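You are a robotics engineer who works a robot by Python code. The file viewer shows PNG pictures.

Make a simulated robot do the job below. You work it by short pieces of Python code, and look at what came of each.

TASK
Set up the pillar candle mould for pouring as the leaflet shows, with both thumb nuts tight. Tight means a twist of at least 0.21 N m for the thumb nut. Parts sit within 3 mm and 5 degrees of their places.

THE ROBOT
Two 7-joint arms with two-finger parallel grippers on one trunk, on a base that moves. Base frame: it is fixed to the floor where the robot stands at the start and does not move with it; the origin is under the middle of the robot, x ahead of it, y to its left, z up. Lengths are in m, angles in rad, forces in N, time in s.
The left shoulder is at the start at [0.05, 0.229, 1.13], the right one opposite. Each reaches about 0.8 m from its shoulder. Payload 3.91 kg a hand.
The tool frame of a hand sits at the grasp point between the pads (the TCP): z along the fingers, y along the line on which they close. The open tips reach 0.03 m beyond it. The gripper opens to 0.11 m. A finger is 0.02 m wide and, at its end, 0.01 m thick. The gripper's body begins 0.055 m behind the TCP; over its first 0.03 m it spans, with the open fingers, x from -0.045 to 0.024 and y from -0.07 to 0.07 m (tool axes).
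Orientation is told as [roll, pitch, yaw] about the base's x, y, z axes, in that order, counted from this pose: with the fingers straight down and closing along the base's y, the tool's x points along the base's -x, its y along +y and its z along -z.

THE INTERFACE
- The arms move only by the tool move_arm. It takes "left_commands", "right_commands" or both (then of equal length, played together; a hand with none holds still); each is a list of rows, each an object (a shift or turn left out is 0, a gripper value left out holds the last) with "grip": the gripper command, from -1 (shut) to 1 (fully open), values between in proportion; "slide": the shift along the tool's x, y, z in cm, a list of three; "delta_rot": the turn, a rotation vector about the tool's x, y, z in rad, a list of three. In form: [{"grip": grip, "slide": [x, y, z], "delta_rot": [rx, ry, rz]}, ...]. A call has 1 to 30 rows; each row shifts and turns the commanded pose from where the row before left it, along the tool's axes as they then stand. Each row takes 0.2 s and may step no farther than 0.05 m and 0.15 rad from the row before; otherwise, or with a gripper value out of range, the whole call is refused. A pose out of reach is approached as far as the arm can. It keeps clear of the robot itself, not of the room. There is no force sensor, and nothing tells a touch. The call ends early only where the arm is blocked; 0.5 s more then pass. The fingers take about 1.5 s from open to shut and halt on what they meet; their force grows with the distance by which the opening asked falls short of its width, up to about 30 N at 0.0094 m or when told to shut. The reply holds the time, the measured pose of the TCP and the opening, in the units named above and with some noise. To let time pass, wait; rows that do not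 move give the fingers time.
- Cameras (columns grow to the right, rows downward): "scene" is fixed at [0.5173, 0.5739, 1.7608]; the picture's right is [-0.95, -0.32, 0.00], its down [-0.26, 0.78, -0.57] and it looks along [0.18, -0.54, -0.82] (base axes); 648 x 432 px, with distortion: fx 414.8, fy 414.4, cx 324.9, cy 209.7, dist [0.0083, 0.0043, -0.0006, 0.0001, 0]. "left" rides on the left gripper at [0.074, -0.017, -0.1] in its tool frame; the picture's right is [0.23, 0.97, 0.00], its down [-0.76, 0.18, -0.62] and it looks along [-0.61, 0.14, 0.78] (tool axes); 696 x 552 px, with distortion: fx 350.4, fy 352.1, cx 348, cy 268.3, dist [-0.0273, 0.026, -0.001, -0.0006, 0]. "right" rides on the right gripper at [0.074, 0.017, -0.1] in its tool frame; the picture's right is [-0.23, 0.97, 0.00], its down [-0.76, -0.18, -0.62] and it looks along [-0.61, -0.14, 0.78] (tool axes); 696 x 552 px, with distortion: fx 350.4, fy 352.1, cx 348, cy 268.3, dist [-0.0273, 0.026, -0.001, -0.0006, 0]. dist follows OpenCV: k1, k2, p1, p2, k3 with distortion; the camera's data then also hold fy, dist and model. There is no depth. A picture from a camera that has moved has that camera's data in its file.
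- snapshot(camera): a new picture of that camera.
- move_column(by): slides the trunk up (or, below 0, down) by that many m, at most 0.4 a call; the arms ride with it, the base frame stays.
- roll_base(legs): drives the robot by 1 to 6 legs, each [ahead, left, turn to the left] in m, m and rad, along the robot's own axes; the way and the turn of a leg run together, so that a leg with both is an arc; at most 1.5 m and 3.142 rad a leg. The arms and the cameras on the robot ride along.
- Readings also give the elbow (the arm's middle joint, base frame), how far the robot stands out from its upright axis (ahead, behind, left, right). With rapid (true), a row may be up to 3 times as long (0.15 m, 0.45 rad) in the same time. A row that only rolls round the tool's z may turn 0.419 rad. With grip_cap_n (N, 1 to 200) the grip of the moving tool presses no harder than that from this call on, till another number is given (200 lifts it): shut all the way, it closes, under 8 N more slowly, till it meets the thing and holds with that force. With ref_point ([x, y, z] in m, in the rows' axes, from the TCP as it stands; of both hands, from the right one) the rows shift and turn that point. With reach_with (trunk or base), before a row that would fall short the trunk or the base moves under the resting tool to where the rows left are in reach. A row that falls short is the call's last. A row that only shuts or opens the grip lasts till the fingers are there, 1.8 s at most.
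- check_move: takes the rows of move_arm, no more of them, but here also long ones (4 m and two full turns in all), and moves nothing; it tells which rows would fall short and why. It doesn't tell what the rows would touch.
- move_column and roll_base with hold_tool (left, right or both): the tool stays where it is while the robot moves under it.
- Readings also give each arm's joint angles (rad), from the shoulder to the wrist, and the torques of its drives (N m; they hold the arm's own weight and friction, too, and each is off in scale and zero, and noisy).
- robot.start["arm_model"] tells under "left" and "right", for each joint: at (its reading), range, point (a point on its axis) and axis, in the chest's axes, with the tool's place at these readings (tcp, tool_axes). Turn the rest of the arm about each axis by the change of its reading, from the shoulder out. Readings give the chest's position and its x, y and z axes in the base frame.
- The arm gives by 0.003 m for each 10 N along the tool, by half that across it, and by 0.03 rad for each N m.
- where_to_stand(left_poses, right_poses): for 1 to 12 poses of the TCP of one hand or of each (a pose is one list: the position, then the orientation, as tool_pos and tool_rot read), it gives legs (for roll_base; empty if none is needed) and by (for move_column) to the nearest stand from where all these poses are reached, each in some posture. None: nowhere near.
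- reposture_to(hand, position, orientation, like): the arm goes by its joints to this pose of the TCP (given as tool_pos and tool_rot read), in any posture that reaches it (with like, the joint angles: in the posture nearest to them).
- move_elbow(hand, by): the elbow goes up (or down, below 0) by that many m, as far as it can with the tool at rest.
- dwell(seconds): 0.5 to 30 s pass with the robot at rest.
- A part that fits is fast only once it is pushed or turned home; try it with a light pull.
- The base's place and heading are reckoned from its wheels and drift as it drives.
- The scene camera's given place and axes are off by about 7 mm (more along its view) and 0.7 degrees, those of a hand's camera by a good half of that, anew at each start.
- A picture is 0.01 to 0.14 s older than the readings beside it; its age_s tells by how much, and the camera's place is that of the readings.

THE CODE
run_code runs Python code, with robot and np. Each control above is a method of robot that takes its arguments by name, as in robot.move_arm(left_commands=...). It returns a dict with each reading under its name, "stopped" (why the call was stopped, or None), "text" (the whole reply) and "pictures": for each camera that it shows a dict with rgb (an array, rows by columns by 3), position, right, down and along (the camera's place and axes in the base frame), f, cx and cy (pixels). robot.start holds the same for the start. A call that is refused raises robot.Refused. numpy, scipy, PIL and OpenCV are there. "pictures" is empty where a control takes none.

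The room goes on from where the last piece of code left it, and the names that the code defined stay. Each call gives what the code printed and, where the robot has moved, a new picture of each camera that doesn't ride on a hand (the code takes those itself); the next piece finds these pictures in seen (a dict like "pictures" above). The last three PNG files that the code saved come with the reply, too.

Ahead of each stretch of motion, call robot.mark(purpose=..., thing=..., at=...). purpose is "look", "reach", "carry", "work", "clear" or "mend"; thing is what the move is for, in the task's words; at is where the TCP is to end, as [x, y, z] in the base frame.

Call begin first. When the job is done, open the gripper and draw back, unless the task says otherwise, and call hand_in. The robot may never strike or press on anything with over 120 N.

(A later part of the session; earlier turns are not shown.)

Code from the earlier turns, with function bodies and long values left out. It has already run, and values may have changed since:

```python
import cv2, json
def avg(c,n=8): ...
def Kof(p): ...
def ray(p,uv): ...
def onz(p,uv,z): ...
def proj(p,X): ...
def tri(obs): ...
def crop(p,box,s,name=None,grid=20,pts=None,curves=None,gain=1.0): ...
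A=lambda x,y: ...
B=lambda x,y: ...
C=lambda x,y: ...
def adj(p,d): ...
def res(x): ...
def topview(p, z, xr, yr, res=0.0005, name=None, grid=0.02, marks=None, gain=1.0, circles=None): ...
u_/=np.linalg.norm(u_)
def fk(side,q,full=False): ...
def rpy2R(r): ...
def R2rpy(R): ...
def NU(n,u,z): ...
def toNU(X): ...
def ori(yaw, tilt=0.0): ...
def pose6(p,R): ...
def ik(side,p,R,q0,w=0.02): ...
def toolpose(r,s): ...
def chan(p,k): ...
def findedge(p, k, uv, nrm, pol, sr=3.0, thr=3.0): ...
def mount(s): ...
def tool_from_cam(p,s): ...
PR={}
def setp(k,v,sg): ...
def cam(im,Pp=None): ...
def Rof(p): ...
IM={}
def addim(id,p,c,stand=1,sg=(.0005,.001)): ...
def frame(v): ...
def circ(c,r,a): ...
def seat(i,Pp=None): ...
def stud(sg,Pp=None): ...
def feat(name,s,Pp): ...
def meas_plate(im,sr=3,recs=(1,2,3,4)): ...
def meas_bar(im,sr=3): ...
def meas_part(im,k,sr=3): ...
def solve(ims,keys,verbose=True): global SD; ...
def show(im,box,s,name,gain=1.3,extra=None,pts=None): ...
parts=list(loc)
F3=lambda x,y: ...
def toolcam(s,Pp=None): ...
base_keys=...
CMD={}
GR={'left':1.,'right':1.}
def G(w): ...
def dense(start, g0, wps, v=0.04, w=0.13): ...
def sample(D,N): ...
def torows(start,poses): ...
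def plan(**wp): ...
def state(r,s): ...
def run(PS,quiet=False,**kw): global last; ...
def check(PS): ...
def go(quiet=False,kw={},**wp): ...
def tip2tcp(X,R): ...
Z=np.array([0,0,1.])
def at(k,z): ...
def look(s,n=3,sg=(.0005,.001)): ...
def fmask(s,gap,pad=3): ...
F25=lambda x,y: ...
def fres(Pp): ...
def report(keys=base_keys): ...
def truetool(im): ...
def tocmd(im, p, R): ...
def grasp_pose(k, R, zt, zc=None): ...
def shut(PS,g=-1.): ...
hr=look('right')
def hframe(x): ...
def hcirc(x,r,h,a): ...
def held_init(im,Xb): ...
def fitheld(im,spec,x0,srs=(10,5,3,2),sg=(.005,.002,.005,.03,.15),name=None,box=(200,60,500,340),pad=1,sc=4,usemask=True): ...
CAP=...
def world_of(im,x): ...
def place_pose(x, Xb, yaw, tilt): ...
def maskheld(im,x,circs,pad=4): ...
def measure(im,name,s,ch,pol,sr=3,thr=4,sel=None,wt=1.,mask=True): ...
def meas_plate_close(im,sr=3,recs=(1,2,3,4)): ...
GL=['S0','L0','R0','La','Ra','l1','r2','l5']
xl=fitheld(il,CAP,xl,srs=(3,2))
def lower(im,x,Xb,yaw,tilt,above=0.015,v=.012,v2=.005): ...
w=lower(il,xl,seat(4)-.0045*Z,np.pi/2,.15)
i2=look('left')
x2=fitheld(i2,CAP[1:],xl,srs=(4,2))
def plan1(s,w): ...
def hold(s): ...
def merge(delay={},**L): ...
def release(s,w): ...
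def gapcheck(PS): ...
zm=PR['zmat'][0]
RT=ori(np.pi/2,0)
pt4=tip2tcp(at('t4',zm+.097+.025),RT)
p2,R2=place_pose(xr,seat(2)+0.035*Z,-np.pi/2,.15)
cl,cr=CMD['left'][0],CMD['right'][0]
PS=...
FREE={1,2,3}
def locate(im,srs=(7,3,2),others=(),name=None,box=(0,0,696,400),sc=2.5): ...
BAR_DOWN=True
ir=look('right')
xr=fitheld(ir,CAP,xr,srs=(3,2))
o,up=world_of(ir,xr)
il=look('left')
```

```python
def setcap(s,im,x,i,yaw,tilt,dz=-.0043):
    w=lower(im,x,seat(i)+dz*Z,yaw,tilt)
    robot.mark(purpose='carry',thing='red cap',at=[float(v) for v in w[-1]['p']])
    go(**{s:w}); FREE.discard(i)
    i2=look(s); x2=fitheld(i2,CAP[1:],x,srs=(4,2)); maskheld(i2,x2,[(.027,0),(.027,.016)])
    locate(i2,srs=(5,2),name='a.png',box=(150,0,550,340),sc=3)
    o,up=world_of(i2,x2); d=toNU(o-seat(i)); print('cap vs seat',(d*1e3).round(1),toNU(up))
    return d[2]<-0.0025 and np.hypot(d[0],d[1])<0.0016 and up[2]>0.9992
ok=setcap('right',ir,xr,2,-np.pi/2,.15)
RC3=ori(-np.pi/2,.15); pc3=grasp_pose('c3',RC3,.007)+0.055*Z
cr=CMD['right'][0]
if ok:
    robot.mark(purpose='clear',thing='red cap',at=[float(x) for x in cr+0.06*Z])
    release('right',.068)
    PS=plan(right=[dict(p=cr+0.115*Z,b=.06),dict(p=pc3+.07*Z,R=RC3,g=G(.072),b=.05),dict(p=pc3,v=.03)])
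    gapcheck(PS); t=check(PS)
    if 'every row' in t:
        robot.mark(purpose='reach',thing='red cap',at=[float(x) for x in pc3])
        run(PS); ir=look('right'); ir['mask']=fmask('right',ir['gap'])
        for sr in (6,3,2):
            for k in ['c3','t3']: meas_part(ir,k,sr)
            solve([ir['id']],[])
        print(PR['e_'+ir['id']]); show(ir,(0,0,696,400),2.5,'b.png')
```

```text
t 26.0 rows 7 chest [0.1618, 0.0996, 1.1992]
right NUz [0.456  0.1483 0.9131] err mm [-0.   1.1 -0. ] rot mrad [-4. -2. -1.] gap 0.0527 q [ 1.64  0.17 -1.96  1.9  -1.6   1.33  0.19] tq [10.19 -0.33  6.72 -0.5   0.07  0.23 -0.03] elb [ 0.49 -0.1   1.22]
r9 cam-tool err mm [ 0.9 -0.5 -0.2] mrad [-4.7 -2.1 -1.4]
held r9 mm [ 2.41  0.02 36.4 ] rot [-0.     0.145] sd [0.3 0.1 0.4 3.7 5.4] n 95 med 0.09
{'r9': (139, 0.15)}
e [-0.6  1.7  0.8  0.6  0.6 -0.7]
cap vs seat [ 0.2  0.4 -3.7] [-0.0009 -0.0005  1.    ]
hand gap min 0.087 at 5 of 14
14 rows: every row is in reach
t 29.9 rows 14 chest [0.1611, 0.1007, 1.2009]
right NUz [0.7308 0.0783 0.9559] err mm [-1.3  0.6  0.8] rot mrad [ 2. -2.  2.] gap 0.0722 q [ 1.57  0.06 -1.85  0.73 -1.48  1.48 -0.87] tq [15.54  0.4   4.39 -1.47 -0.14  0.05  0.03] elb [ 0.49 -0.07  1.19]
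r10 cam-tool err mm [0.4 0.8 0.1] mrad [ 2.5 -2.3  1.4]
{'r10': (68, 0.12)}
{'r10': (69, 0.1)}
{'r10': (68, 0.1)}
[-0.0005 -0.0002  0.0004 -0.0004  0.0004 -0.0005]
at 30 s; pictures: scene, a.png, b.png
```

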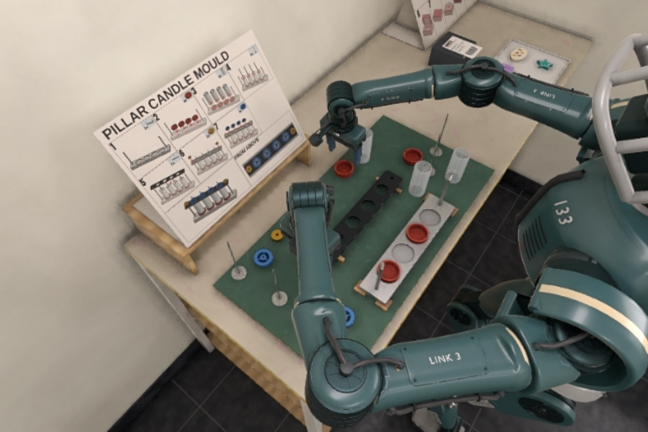

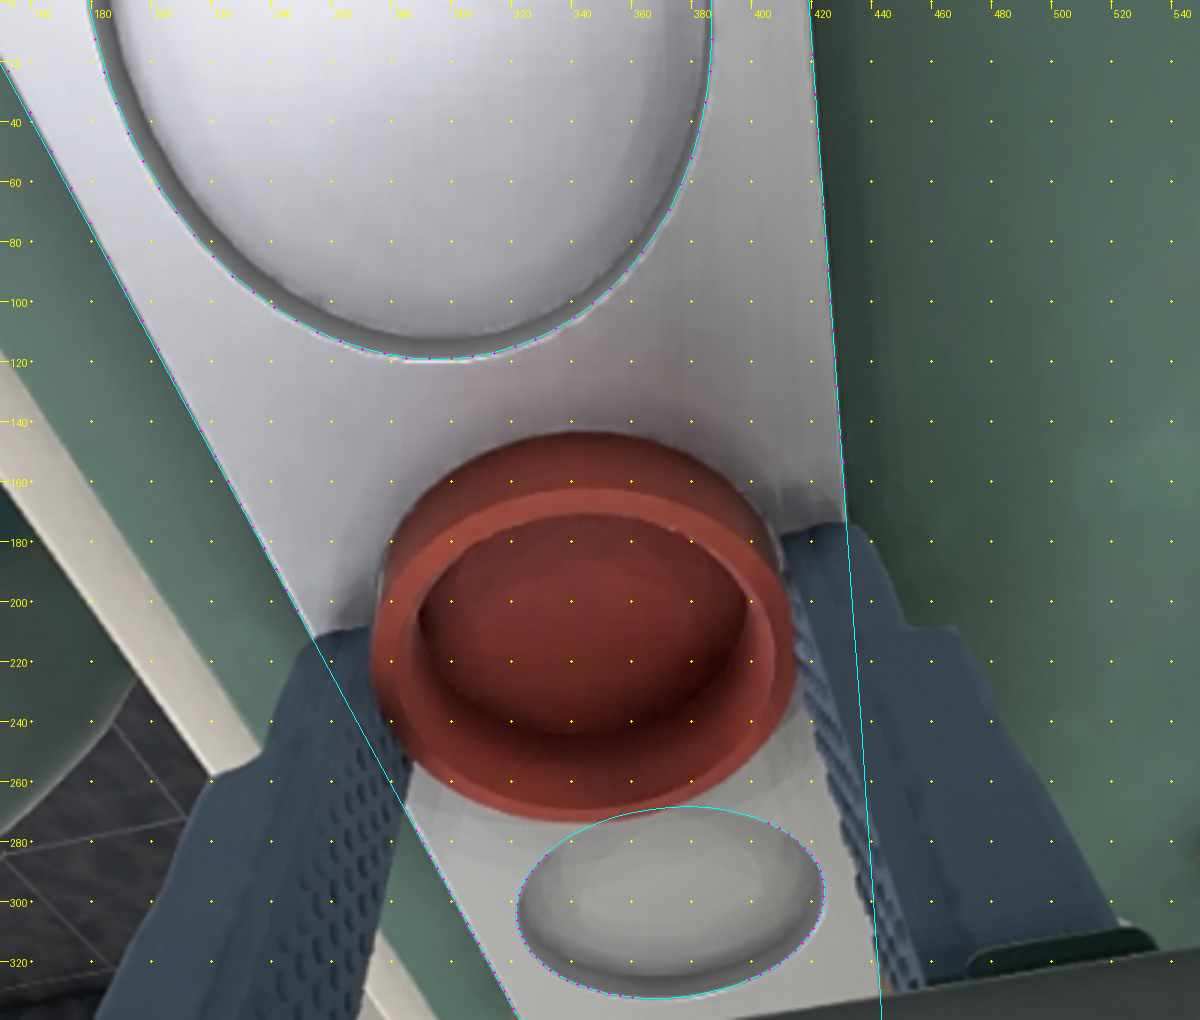

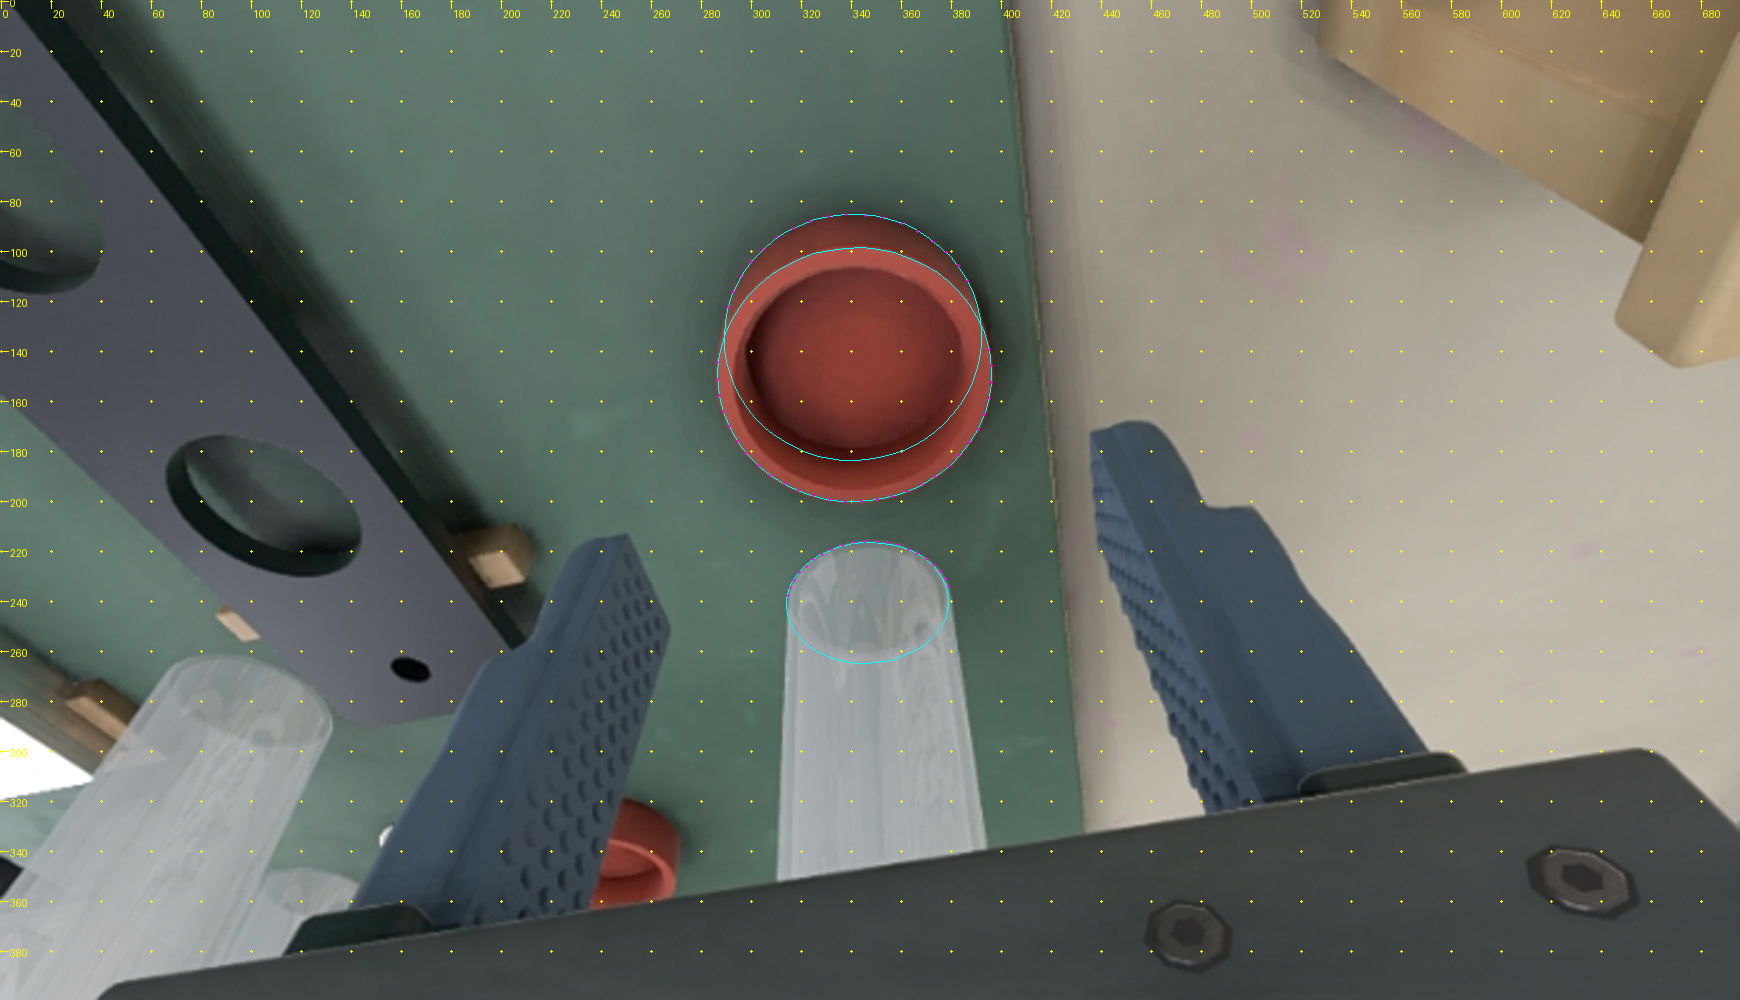

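```python
def grip(s,im,k,R,zt,thing,v=.02,g=-1.,zc=None,kw={}):
    p,Rc=tocmd(im,grasp_pose(k,R,zt,zc),R)
    robot.mark(purpose='reach',thing=thing,at=[float(x) for x in p])
    run(shut(plan(**{s:[dict(p=p,R=Rc,v=v)]}),g),**kw)
    return look(s)
h=grip('right',ir,'c3',RC3,.0072,'red cap')
xr=fitheld(h,CAP,held_init(h,at('c3',zm)),srs=(14,8,4,2))
assert 0.05<h['gap']<0.055
p3,R3=place_pose(xr,seat(3)+0.035*Z,-0.85,.15); cr=CMD['right'][0]
PS=plan(right=[dict(p=cr+0.085*Z,b=.045),dict(p=p3+0.035*Z,R=R3,b=.03),dict(p=p3,v=.025)])
gapcheck(PS); t=check(PS); assert 'every row' in t
robot.mark(purpose='carry',thing='red cap',at=[float(x) for x in p3]); run(PS)
ir=look('right'); xr=fitheld(ir,CAP,xr,srs=(5,3,2)); maskheld(ir,xr,[(.027,0),(.027,.016)])
def maskworld(im,circs,pad=4):
    q=cam(im); a=np.linspace(0,2*np.pi,40); X=np.vstack([circ(c,r,a) for c,r in circs]); c=(X-q['position'])@q['_R']
    k=(c[:,2]>0.02)&(abs(c[:,0])<1.6*c[:,2])&(abs(c[:,1])<1.6*c[:,2])
    if k.sum()<3: return
    m=np.zeros((552,696),np.uint8); cv2.fillConvexPoly(m,cv2.convexHull(proj(q,X[k]).astype(np.int32)),1)
    im['mask']=np.maximum(im.get('mask',fmask(im['cam'],im['gap'])),cv2.dilate(m,np.ones((2*pad+1,2*pad+1),np.uint8)))
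for i in (2,4): maskworld(ir,[(seat(i),.027),(seat(i)+.011*Z,.027)])
locate(ir,name='a.png')
o,up=world_of(ir,xr); print(toNU(o-seat(3)),toNU(up))
```

```text
t 32.2 rows 6 chest [0.1611, 0.1007, 1.2009]
right NUz [0.73   0.078  0.9005] err mm [-2.   0.7  0.8] rot mrad [ 4. -4.  3.] gap 0.0524 q [ 1.47  0.02 -1.87  0.63 -1.51  1.4  -0.9 ] tq [15.14 -0.31  3.62 -1.55 -0.12  0.07  0.01] elb [ 0.49 -0.06  1.16]
r11 cam-tool err mm [-0.6  0.8 -1. ] mrad [ 4.  -1.3  1.2]
held r11 mm [ 1.24 -0.03 36.72] rot [0.002 0.141] sd [0.1 0.1 0.2 3.6 2.7] n 129 med 0.13
hand gap min 0.072 at 6 of 13
13 rows: every row is in reach
t 35.2 rows 13 chest [0.1618, 0.0997, 1.1998]
right NUz [0.4519 0.216  0.9523] err mm [-1.   2.1 -0.3] rot mrad [ 1. -2. -3.] gap 0.0524 q [ 1.68  0.   -1.85  1.81 -1.6   1.4  -0.45] tq [10.22  0.25  7.12 -0.91 -0.15  0.08  0.04] elb [ 0.49 -0.05  1.23]
r12 cam-tool err mm [-0.9  1.1 -0. ] mrad [-0.5 -1.5 -2.3]
held r12 mm [ 1.29 -0.09 36.69] rot [0.006 0.143] sd [0.1 0.1 0.2 4.5 2.9] n 110 med 0.1
{'r12': (108, 0.09)}
e [-0.2  0.1  0.   0.1  0.3  0.6]
[-0.0011  0.0011  0.035 ] [0.0028 0.0013 1.    ]
at 35 s; pictures: scene, a.png
```

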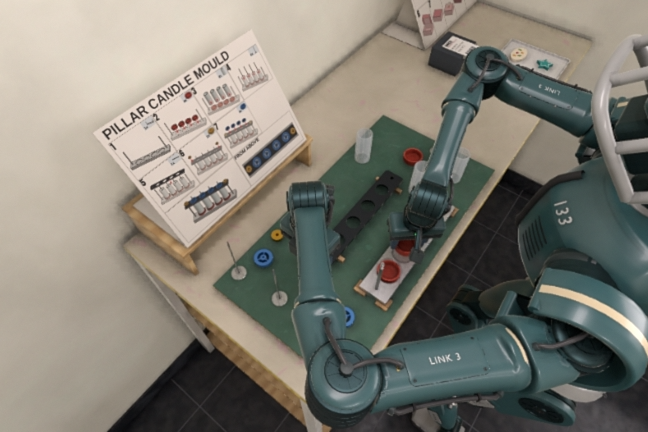

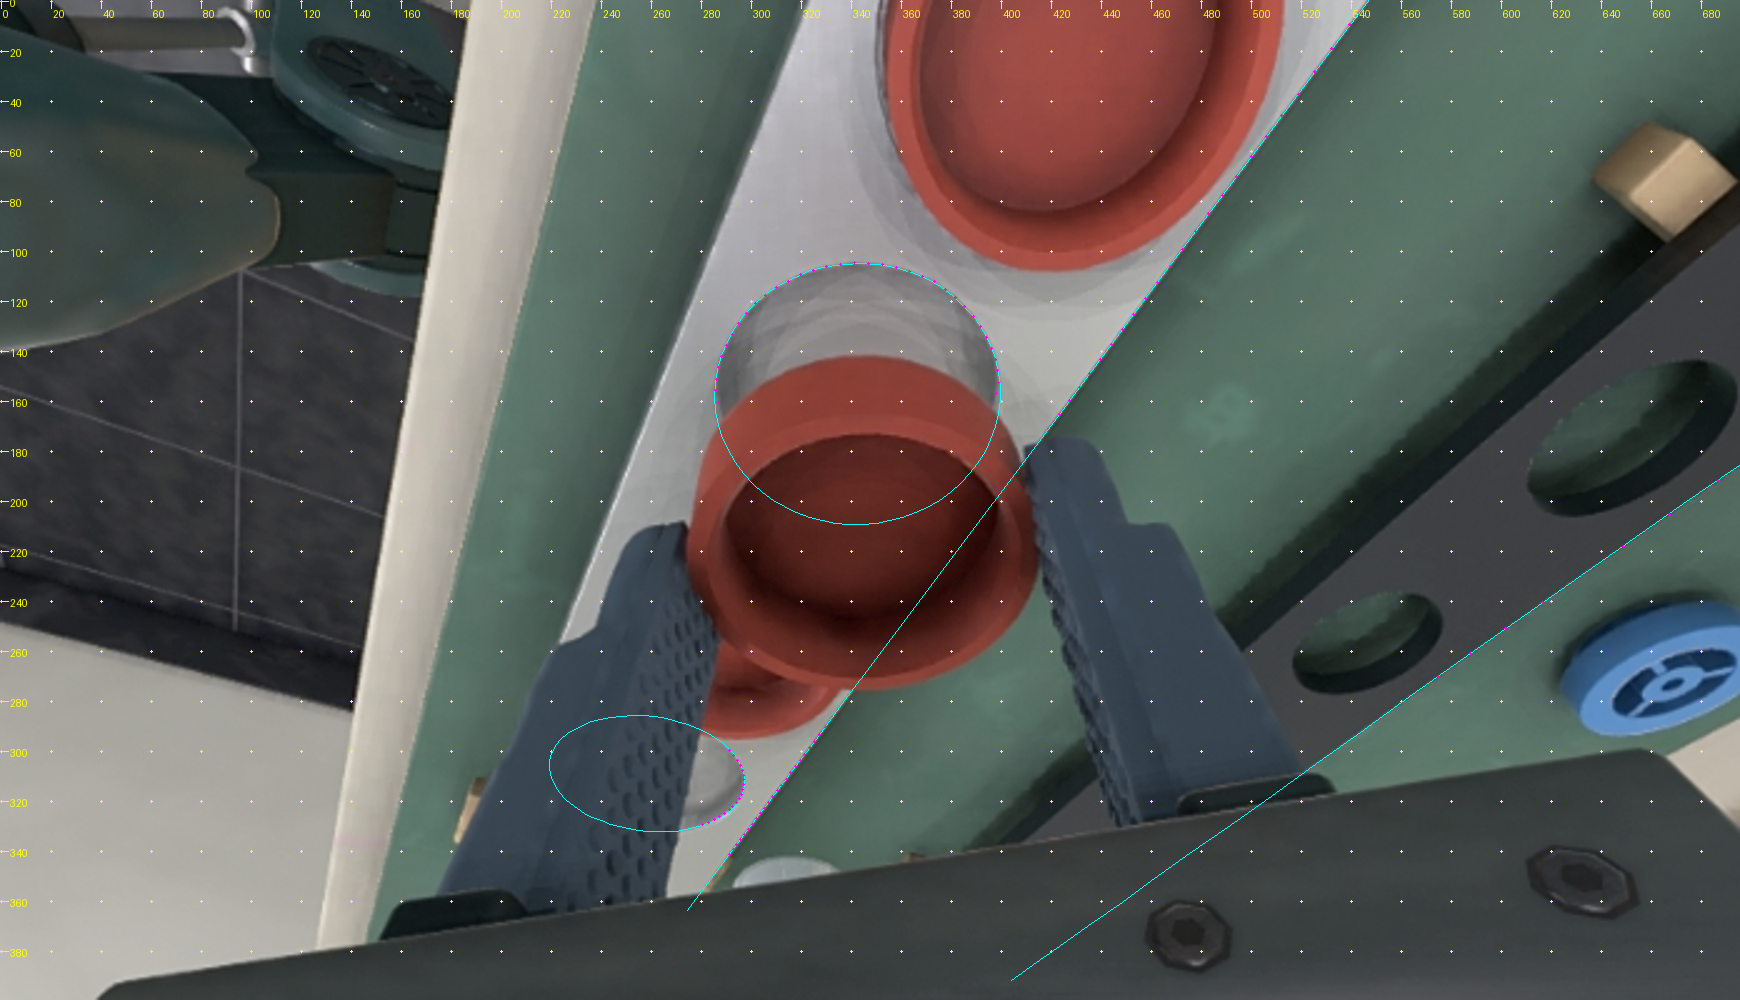

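```python
ok=setcap('right',ir,xr,3,-0.85,.15)
RC1=ori(-2.9,.17); pc1=grasp_pose('c1',RC1,.007)+0.055*Z
cr=CMD['right'][0]
if ok:
    robot.mark(purpose='clear',thing='red cap',at=[float(x) for x in cr+0.06*Z])
    release('right',.066)
    PS=plan(right=[dict(p=cr+0.04*Z,b=.01),dict(p=cr+0.16*Z-0.03*u_,R=ori(-1.15,.15),b=.06),dict(p=np.r_[pc1[:2],1.085],R=RC1,g=G(.072),b=.04),dict(p=pc1,v=.03)])
    gapcheck(PS); t=check(PS)
    print([toNU(x[0]).round(3) for x in PS['right']])
```

```text
t 36.8 rows 7 chest [0.1615, 0.1006, 1.2002]
right NUz [0.4532 0.2138 0.9149] err mm [-0.7  1.1  1.6] rot mrad [-2. -0. -4.] gap 0.0524 q [ 1.62 -0.02 -1.93  1.78 -1.66  1.33 -0.44] tq [10.26 -0.41  6.68 -0.6   0.05  0.1   0.05] elb [ 0.49 -0.04  1.21]
r13 cam-tool err mm [-0.5  2.   1.1] mrad [-1.7 -1.2 -4.9]
held r13 mm [ 1.29 -0.04 36.74] rot [0.005 0.143] sd [0.4 0.1 0.5 4.1 6.5] n 90 med 0.12
{'r13': (40, 0.07)}
e [-0.5  0.2 -0.4 -0.   0.4  0.3]
cap vs seat [-0.   0.8 -3.6] [0.0002 0.0003 1.    ]
hand gap min 0.101 at 1 of 23
23 rows: every row is in reach
[array([0.454, 0.213, 0.923]), array([0.454, 0.212, 0.953]), array([0.454, 0.203, 0.991]), array([0.454, 0.193, 1.029]), array([0.46 , 0.177, 1.056]), array([0.468, 0.159, 1.069]), array([0.478, 0.14 , 1.075]), array([0.489, 0.121, 1.076]), array([0.5  , 0.101, 1.077]), array([0.511, 0.082, 1.078]), array([0.523, 0.062, 1.079]), array([0.534, 0.043, 1.079]), array([0.545, 0.023, 1.08 ]), array([0.556, 0.004, 1.081]), array([ 0.567, -0.016,  1.082]), array([ 0.578, -0.035,  1.083]), array([ 0.589, -0.055,  1.083]), array([ 0.6  , -0.074,  1.074]), array([ 0.605, -0.082,  1.044]), array([ 0.605, -0.082,  1.014]), array([ 0.605, -0.082,  0.985]), array([ 0.605, -0.082,  0.962]), array([ 0.605, -0.082,  0.955])]
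at 37 s; pictures: scene, a.png
```

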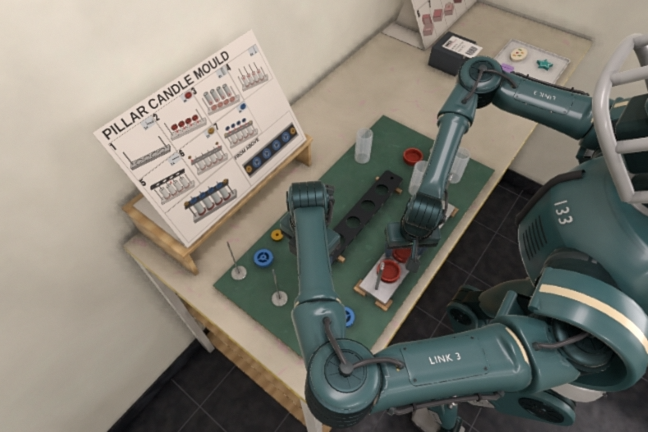

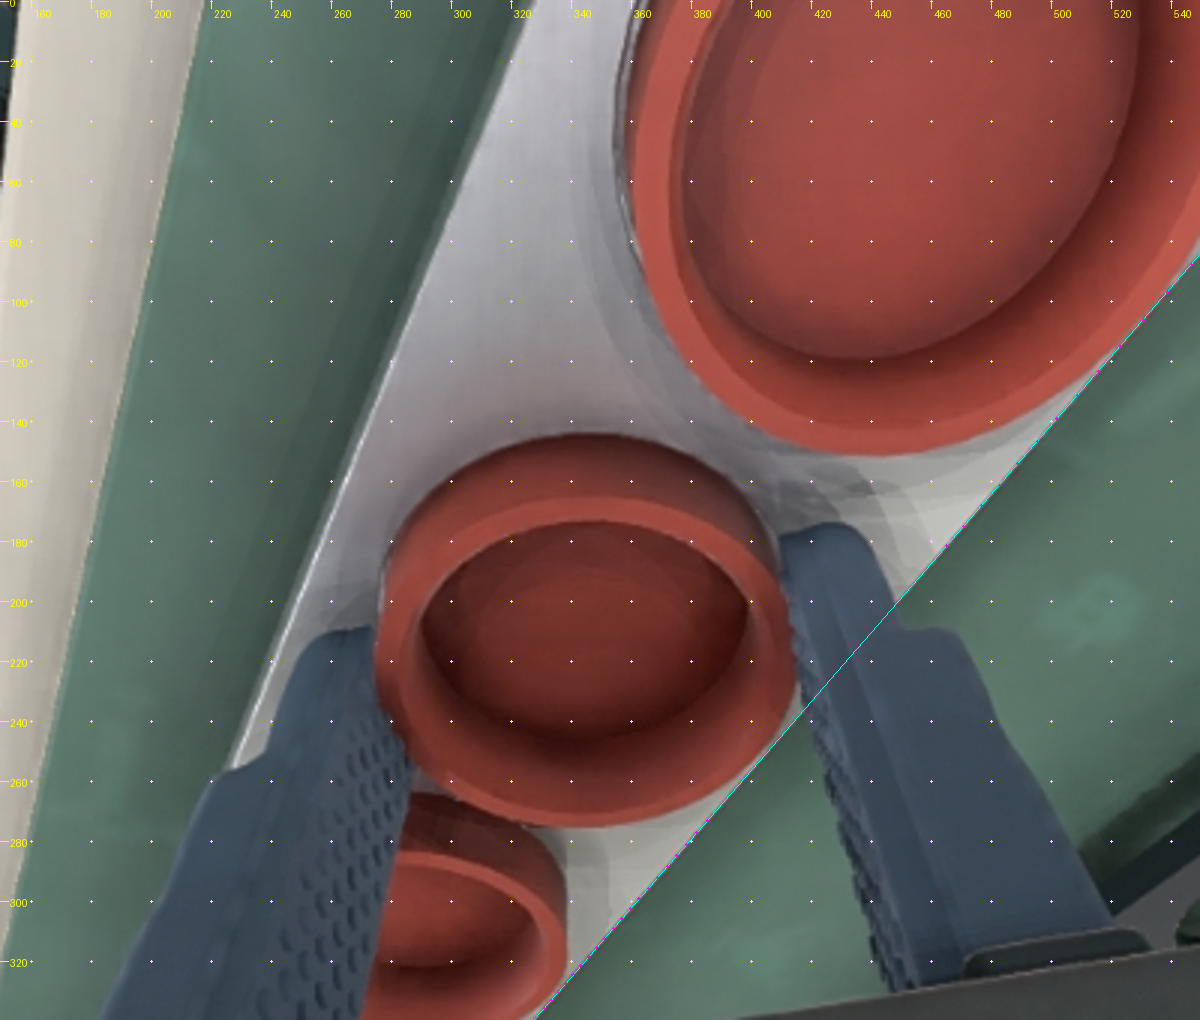

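```python
robot.mark(purpose='reach',thing='red cap',at=[float(x) for x in pc1])
run(PS); ir=look('right'); ir['mask']=fmask('right',ir['gap'])
for sr in (6,3,2):
    for k in ['c1','p1','p2','t2','t1']: meas_part(ir,k,sr)
    solve([ir['id']],[],verbose=sr==2)
print(PR['e_'+ir['id']]); show(ir,(0,0,696,400),2.5,'b.png')
GL+=[ir['id'],'r10','r12']
il=IM['l8']; il['mask']=fmask('left',il['gap'])
for sr in (6,3,2):
    for k in ['t4','p3','p4','b1','b2','b4']: meas_part(il,k,sr)
    meas_plate_close(il,sr,recs=()); solve([il['id']],[],verbose=sr==2)
GL.append('l8'); solve(GL,base_keys+parts); report(['he_left','he_right','plate','pdim','zmat','tube','blue','pin'])
zm=PR['zmat'][0]; pg=grasp_pose('c1',RC1,.0074)
for k,zt in [('p1',.144),('p2',.144),('t2',.097),('t3',.097)]:
    print(k,'top in tool frame at grasp',RC1.T@(at(k,zm+zt)-pg))
```

```text
t 42.3 rows 23 chest [0.1621, 0.1007, 1.1995]
right NUz [ 0.6063 -0.0812  0.9562] err mm [1.3 1.2 1.2] rot mrad [-2. -1.  2.] gap 0.071 q [ 1.74  0.76 -1.99  1.57 -1.36  1.41  0.55] tq [11.56 -1.45  7.04 -1.45 -0.03  0.03 -0.05] elb [ 0.42 -0.27  1.23]
r14 cam-tool err mm [ 0.5  0.9 -0.7] mrad [-0.5 -1.6 -0.5]
{'r14': (133, 0.26)}
[ 0.0001 -0.0004  0.0003  0.0004  0.0005 -0.0004]
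{'l8': (203, 0.2)}
{'S0': (898, 0.06), 'L0': (609, 0.06), 'R0': (411, 0.05), 'La': (802, 0.07), 'Ra': (646, 0.06), 'l1': (122, 0.06), 'r2': (46, 0.08), 'l5': (161, 0.19), 'r7': (183, 0.13), 'r14': (133, 0.11), 'r10': (68, 0.12), 'r12': (108, 0.1), 'l8': (203, 0.06)}
he_left [-0.0003 -0.0009  0.0004  0.0032  0.0023 -0.0064] [0.0002 0.0007 0.0008 0.0012 0.0011 0.0009]
he_right [ 0.0014 -0.0001  0.0071 -0.0013 -0.0012  0.0045] [0.0002 0.0007 0.0007 0.0011 0.0011 0.0009]
plate [ 0.4889  0.0219  0.8812 -0.3292] [0.0002 0.0002 0.001  0.001 ]
pdim [0.0661 0.0278 0.0361 0.1682 0.1485 0.121  0.004 ] [0.0001 0.     0.0001 0.0002 0.003  0.003  0.003 ]
zmat [0.8629] [0.001]
tube [0.0221 0.0971] [0.0001 0.0004]
blue [0.0226 0.0146] [0.0001 0.0004]
pin [0.0181 0.0004 0.144 ] [0.     0.0002 0.003 ]
p1 top in tool frame at grasp [-0.0773  0.0564 -0.0953]
p2 top in tool frame at grasp [-0.0779 -0.0258 -0.0952]
t2 top in tool frame at grasp [-0.0579 -0.1067 -0.051 ]
t3 top in tool frame at grasp [ 0.1187 -0.0541 -0.0813]
at 42 s; pictures: scene, b.png
```

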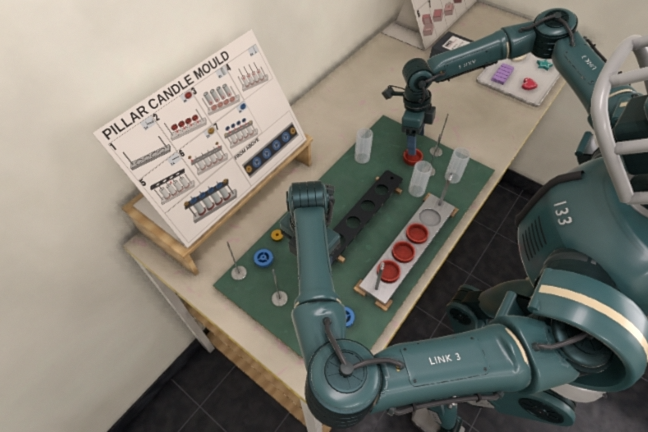

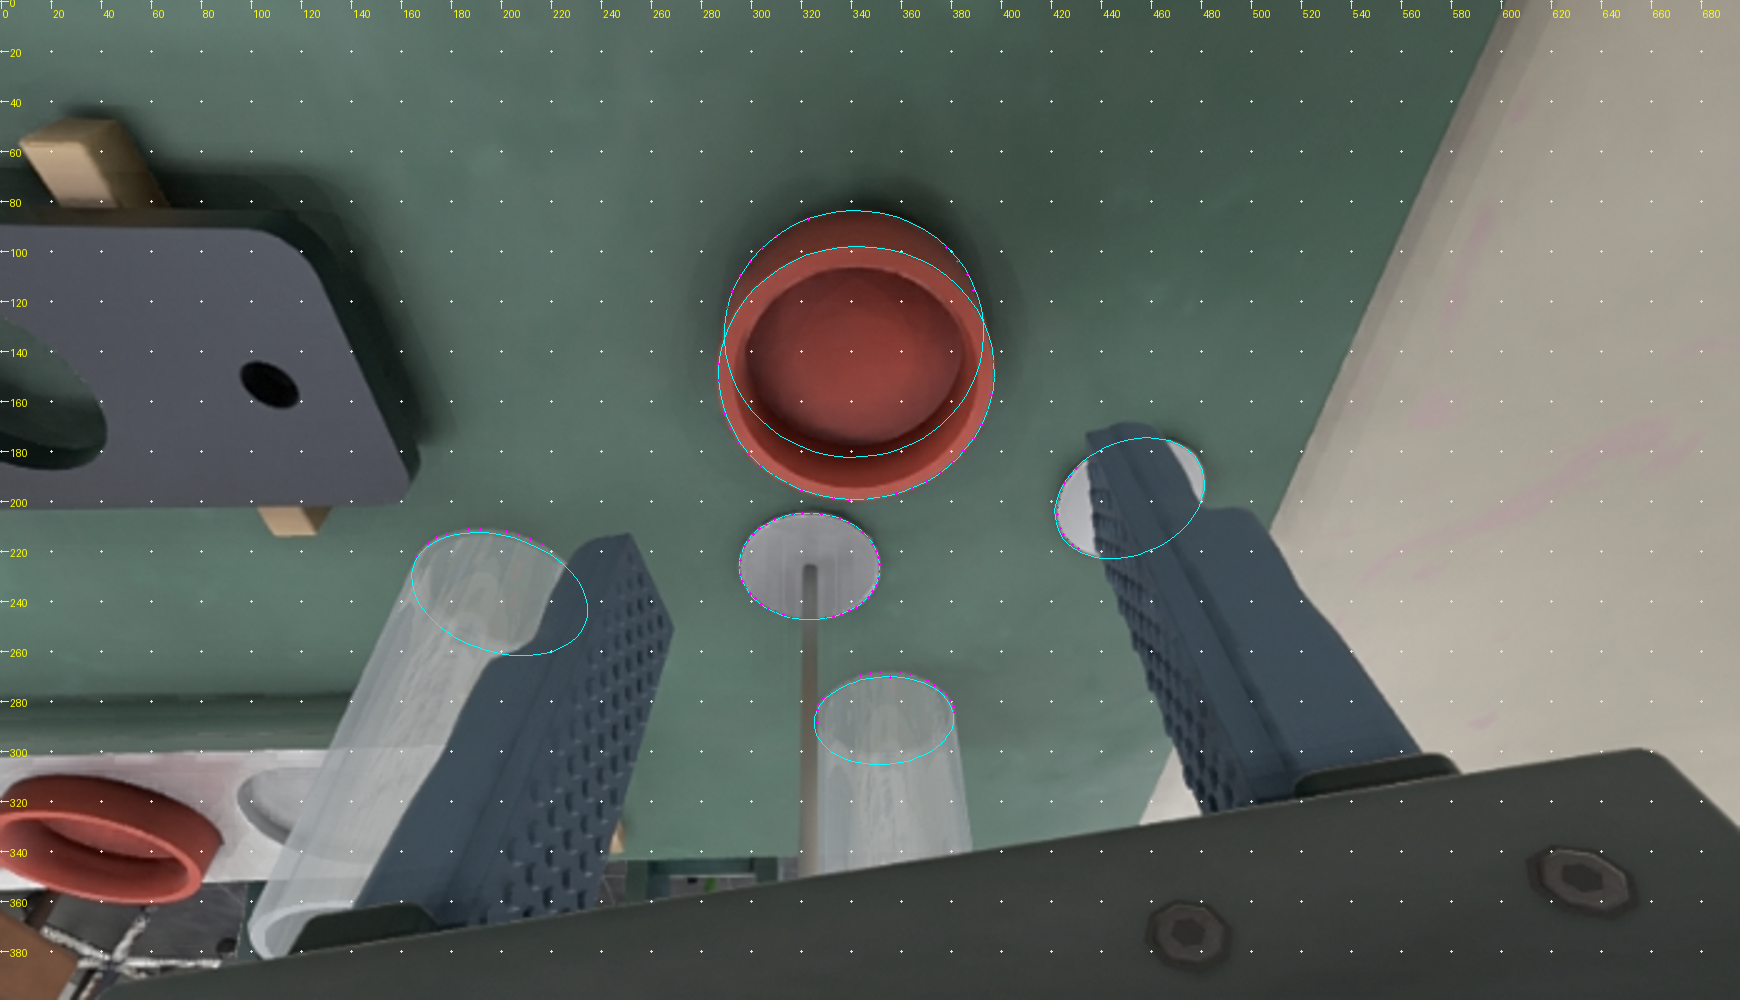

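```python
h=grip('right',ir,'c1',RC1,.0076,'red cap')
xr=fitheld(h,CAP,held_init(h,at('c1',zm)),srs=(14,8,4,2))
assert 0.05<h['gap']<0.055
p1,R1_=place_pose(xr,seat(1)+0.035*Z,-np.pi/2,.17); cr=CMD['right'][0]
PS=plan(right=[dict(p=cr+0.175*Z,b=.03),dict(p=np.r_[p1[:2],1.075]+0.004*u_,R=R1_,b=.03),dict(p=p1,v=.03)])
gapcheck(PS); t=check(PS); assert 'every row' in t
robot.mark(purpose='carry',thing='red cap',at=[float(x) for x in p1]); run(PS)
ir=look('right'); xr=fitheld(ir,CAP,xr,srs=(5,3,2)); maskheld(ir,xr,[(.027,0),(.027,.016)])
for i in (2,3): maskworld(ir,[(seat(i),.027),(seat(i)+.011*Z,.027)])
locate(ir,name='a.png')
o,up=world_of(ir,xr); print(toNU(o-seat(1)),toNU(up))
```

```text
t 44.5 rows 6 chest [0.1621, 0.1007, 1.1995]
right NUz [ 0.6055 -0.0808  0.9006] err mm [ 1.3  2.1 -0.1] rot mrad [-2. -3.  1.] gap 0.0521 q [ 1.63  0.73 -2.01  1.52 -1.41  1.31  0.55] tq [11.87 -0.38  6.93 -0.84  0.04  0.13  0.  ] elb [ 0.43 -0.26  1.2 ]
r15 cam-tool err mm [0.7 1.4 0.5] mrad [-1.7 -1.3 -1.3]
held r15 mm [ 0.93 -0.   37.56] rot [0.002 0.164] sd [0.1 0.1 0.2 3.5 2.6] n 127 med 0.11
hand gap min 0.156 at 15 of 20
20 rows: every row is in reach
t 48.9 rows 20 chest [0.1615, 0.1003, 1.201]
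right NUz [0.4542 0.0846 0.9539] err mm [-1.4  0.4  0.5] rot mrad [ 7. -3. -1.] gap 0.0521 q [ 1.72  0.39 -1.93  2.09 -1.58  1.4   0.14] tq [10.07  0.54  6.65 -0.38  0.02  0.1  -0.03] elb [ 0.47 -0.17  1.24]
r16 cam-tool err mm [ 1.   0.4 -1.6] mrad [ 5.1 -1.8 -1. ]
held r16 mm [ 0.93 -0.03 37.65] rot [0.003 0.165] sd [0.1 0.1 0.2 3.9 2.8] n 116 med 0.09
{'r16': (95, 0.15)}
e [-1.2  0.8  1.6 -0.3  0.6 -0.6]
[-0.0005  0.0009  0.035 ] [-0.0001 -0.0055  1.    ]
at 49 s; pictures: scene, a.png
```

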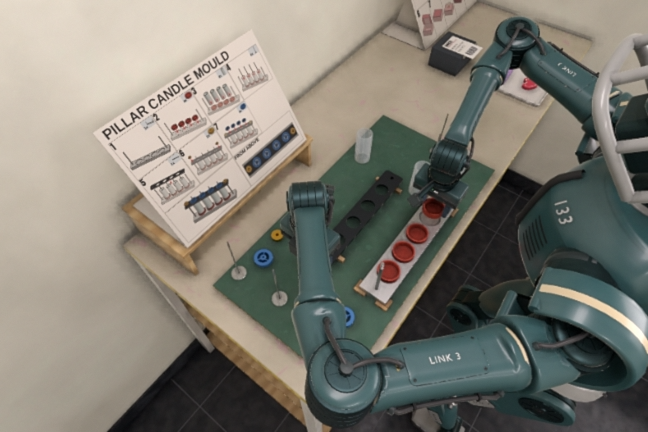

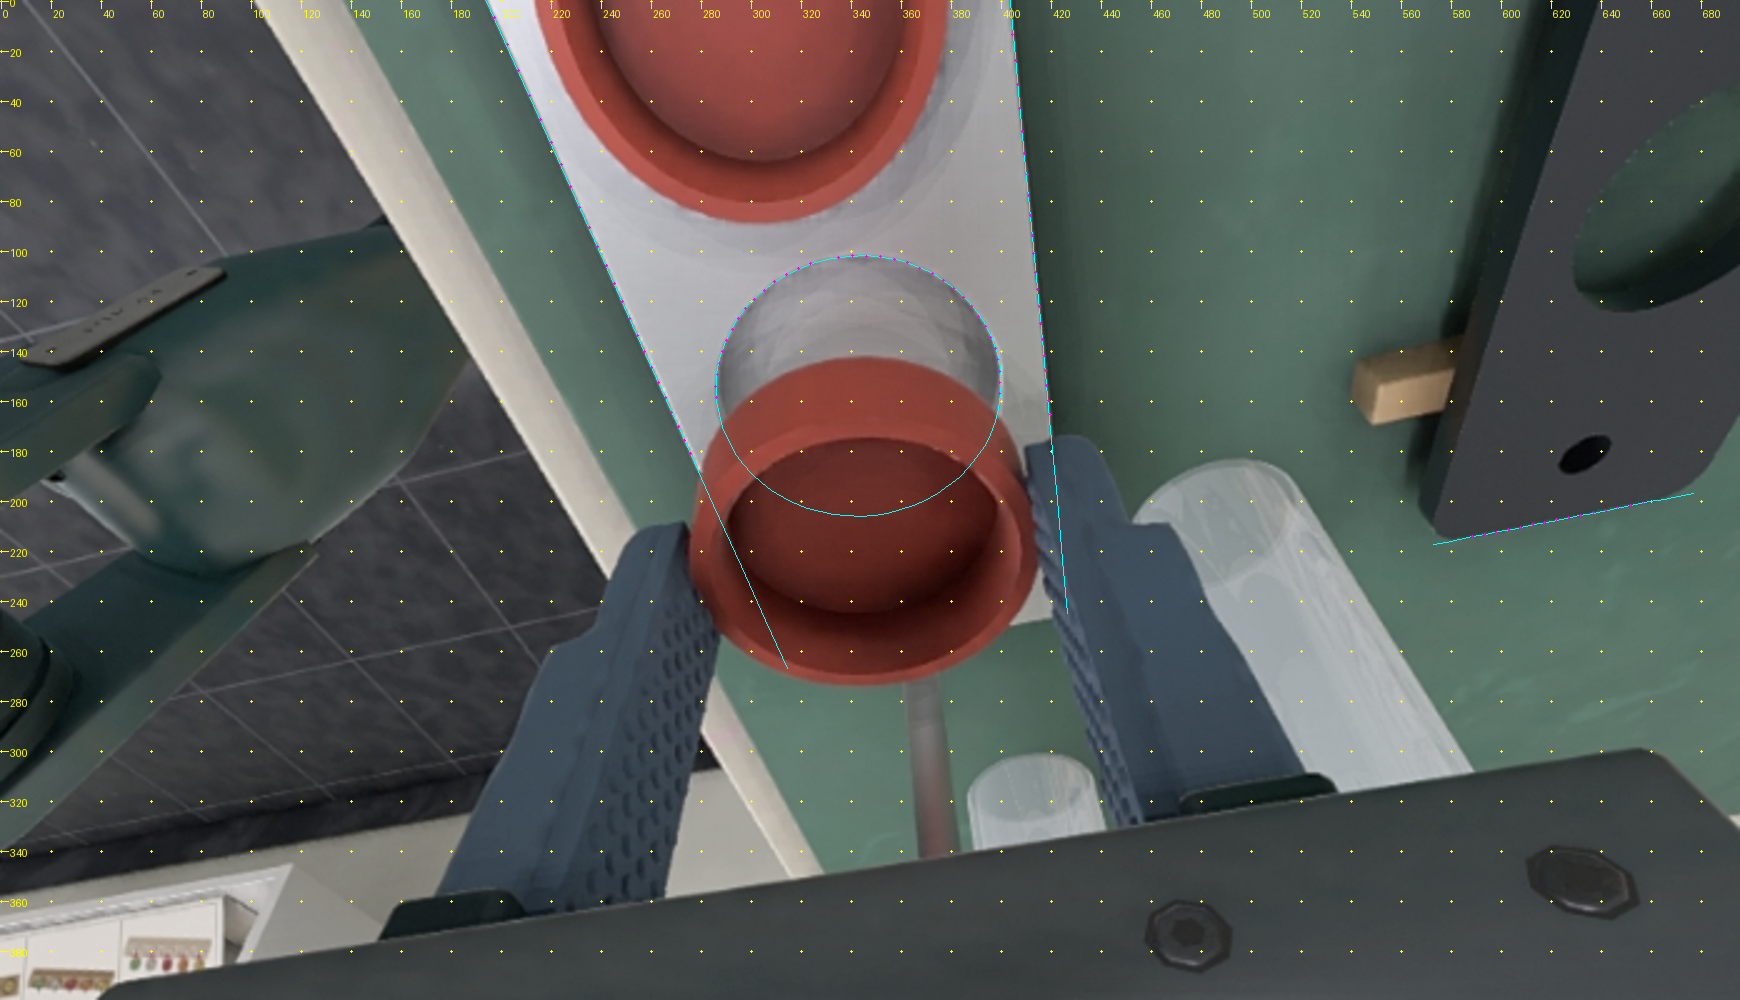

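```python
ok=setcap('right',ir,xr,1,-np.pi/2,.17)
assert ok
cr=CMD['right'][0]
robot.mark(purpose='clear',thing='red cap',at=[float(x) for x in cr+0.06*Z])
release('right',.066)
RTr=ori(-np.pi/2,0); ZT=0.097-0.028
pt2=grasp_pose('t2',RTr,.097+.022)
il=look('left'); il['mask']=fmask('left',il['gap'])
for sr in (5,2):
    for k in ['t4','p3','p4','b1','b2','b4']: meas_part(il,k,sr)
    solve([il['id']],[],verbose=sr==2)
gl=tocmd(il,grasp_pose('t4',RT,ZT),RT)
PL=plan1('left',[dict(p=gl[0],R=gl[1],v=.02)])
PRr=plan1('right',[dict(p=cr+0.115*Z,b=.04),dict(p=NU(0.515,0.055,1.05),R=RTr,g=G(.064),b=.02),dict(p=pt2+.015*Z,b=.01),dict(p=pt2,v=.02)])
PS=merge(delay={'left':len(PRr)-len(PL)},left=PL,right=PRr)
PS['left'].append(PS['left'][-1][:2]+(-1.,)); PS['right'].append(PS['right'][-1])
gapcheck(PS); t=check(PS); print([toNU(x[0]).round(3) for x in PS['right']])
```

```text
t 50.5 rows 7 chest [0.1615, 0.1003, 1.201]
right NUz [0.4558 0.0827 0.914 ] err mm [-0.3 -0.8 -0.1] rot mrad [ 0.  2. -1.] gap 0.0521 q [ 1.65  0.37 -1.99  2.05 -1.66  1.36  0.15] tq [ 9.56 -0.54  5.8  -0.35 -0.03  0.15  0.02] elb [ 0.48 -0.16  1.21]
r17 cam-tool err mm [0.  0.  0.6] mrad [ 1.5  1.7 -1.3]
held r17 mm [ 1.07  0.02 37.52] rot [0.001 0.168] sd [0.3 0.1 0.4 3.6 5.4] n 94 med 0.1
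{'r17': (66, 0.15)}
e [-0.1  0.6  0.1  0.9 -0.7  0.3]
cap vs seat [ 0.3  0.1 -3.6] [ 0.0001 -0.001   1.    ]
l18 cam-tool err mm [ 0.   0.9 -0.3] mrad [-4.1 -0.   3.6]
{'l18': (179, 0.06)}
hand gap min 0.158 at 3 of 10
10 rows: every row is in reach
[array([0.456, 0.084, 0.923]), array([0.456, 0.084, 0.95 ]), array([0.456, 0.084, 0.985]), array([0.462, 0.08 , 1.02 ]), array([0.488, 0.068, 1.04 ]), array([0.516, 0.049, 1.046]), array([0.529, 0.019, 1.032]), array([0.532, 0.01 , 1.016]), array([0.532, 0.01 , 1.012]), array([0.532, 0.01 , 1.012])]
at 51 s; pictures: scene, a.png
```

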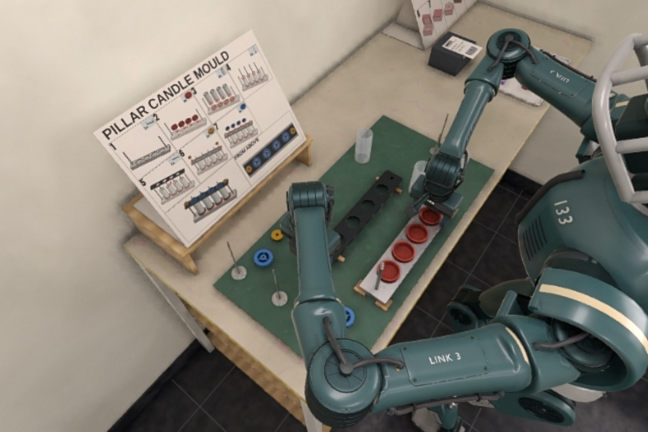

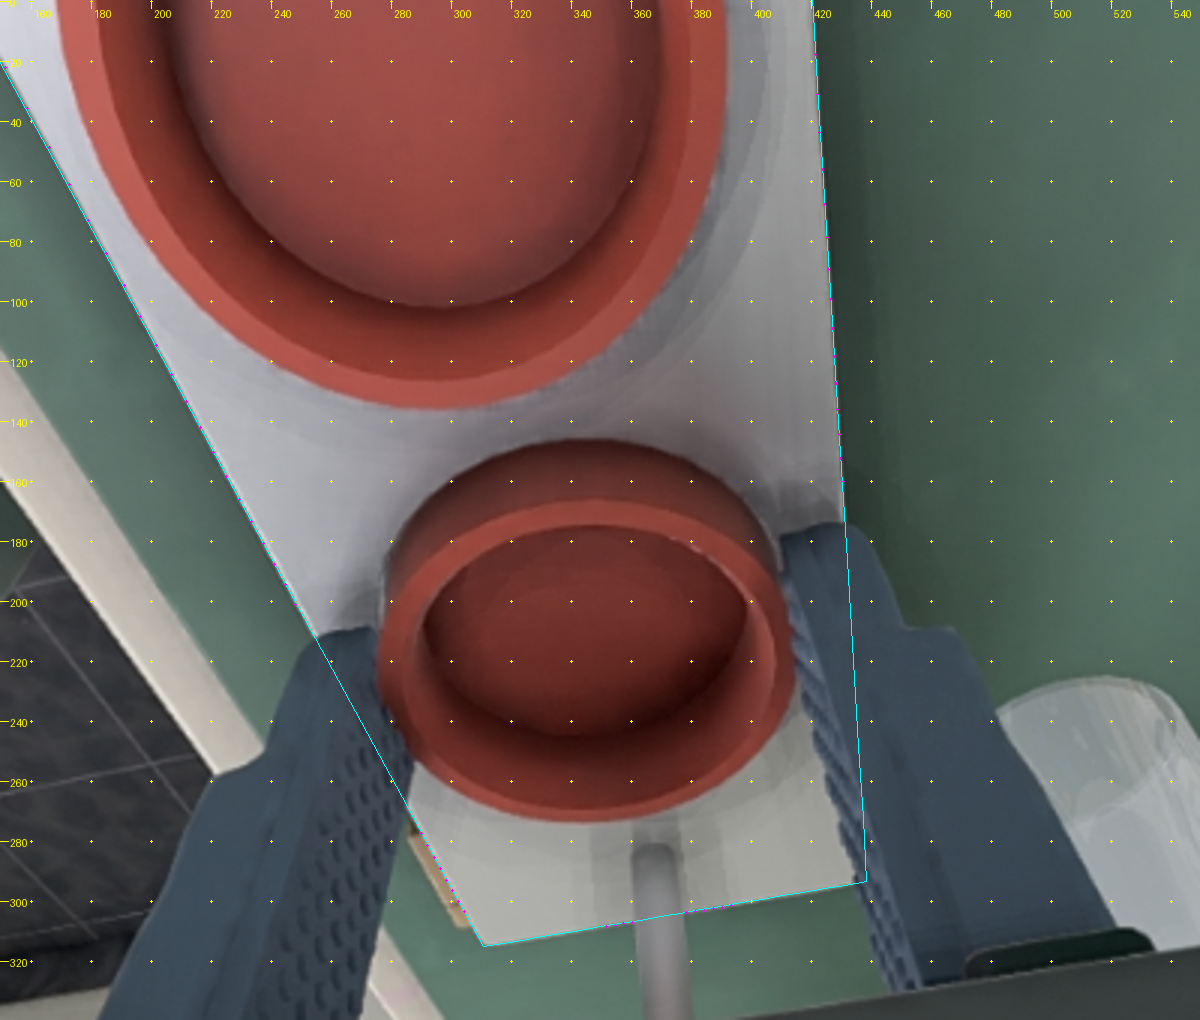

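```python
robot.mark(purpose='reach',thing='tubes',at=[float(x) for x in gl[0]])
run(PS)
hl=look('left'); ir=look('right'); ir['mask']=fmask('right',ir['gap'])
TUBE=[(.022,0,'R',-1,'near',8),(.022,.097,'R',-1,'far',8)]
x0=held_init(hl,at('t4',zm)); print(x0)
xl=fitheld(hl,TUBE,x0,srs=(12,6,3,2),sg=(.005,.001,.001,.01,.05),name='a.png',box=(200,40,500,340))
for sr in (6,3,2):
    for k in ['t2','p1','p2','t1']: meas_part(ir,k,sr)
    meas_plate_close(ir,sr,recs=()); meas_bar(ir,sr)
    solve([ir['id']],[],verbose=sr==2)
print(PR['e_'+ir['id']]); show(ir,(0,0,696,400),2.5,'b.png')
```

```text
t 54.7 rows 10 chest [0.1611, 0.1002, 1.2001]
left NUz [0.5828 0.4056 0.9632] err mm [-1.2  1.4  1.3] rot mrad [ 0. -0.  3.] gap 0.0429 q [ 1.66  0.85 -1.84  1.73 -1.55  1.36 -0.74] tq [13.13 -0.05  6.43  0.52  0.09 -0.11  0.  ] elb [0.37 0.6  1.21]
right NUz [0.5327 0.0118 1.0124] err mm [0.4 1.8 0.5] rot mrad [-2.  3.  3.] gap 0.0636 q [ 1.81  0.74 -1.84  1.99 -1.45  1.4  -0.31] tq [10.27 -0.74  7.28 -1.12 -0.04 -0.05 -0.01] elb [ 0.42 -0.26  1.25]
l19 cam-tool err mm [-0.3  0.4 -0.1] mrad [-2.  -0.5  3.7]
r20 cam-tool err mm [2.4 1.2 0.2] mrad [-1.2  4.3  3.8]
[-0.0004  0.0007  0.0989 -0.0013  0.0017]
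held l19 mm [-0.51 -0.11 99.07] rot [0.006 0.016] sd [0.2 0.1 0.7 1.9 8.1] n 71 med 0.08
{'r20': (186, 0.13)}
[-0.0007 -0.0002  0.0003  0.0015  0.002  -0.0001]
at 55 s; pictures: scene, a.png, b.png
```

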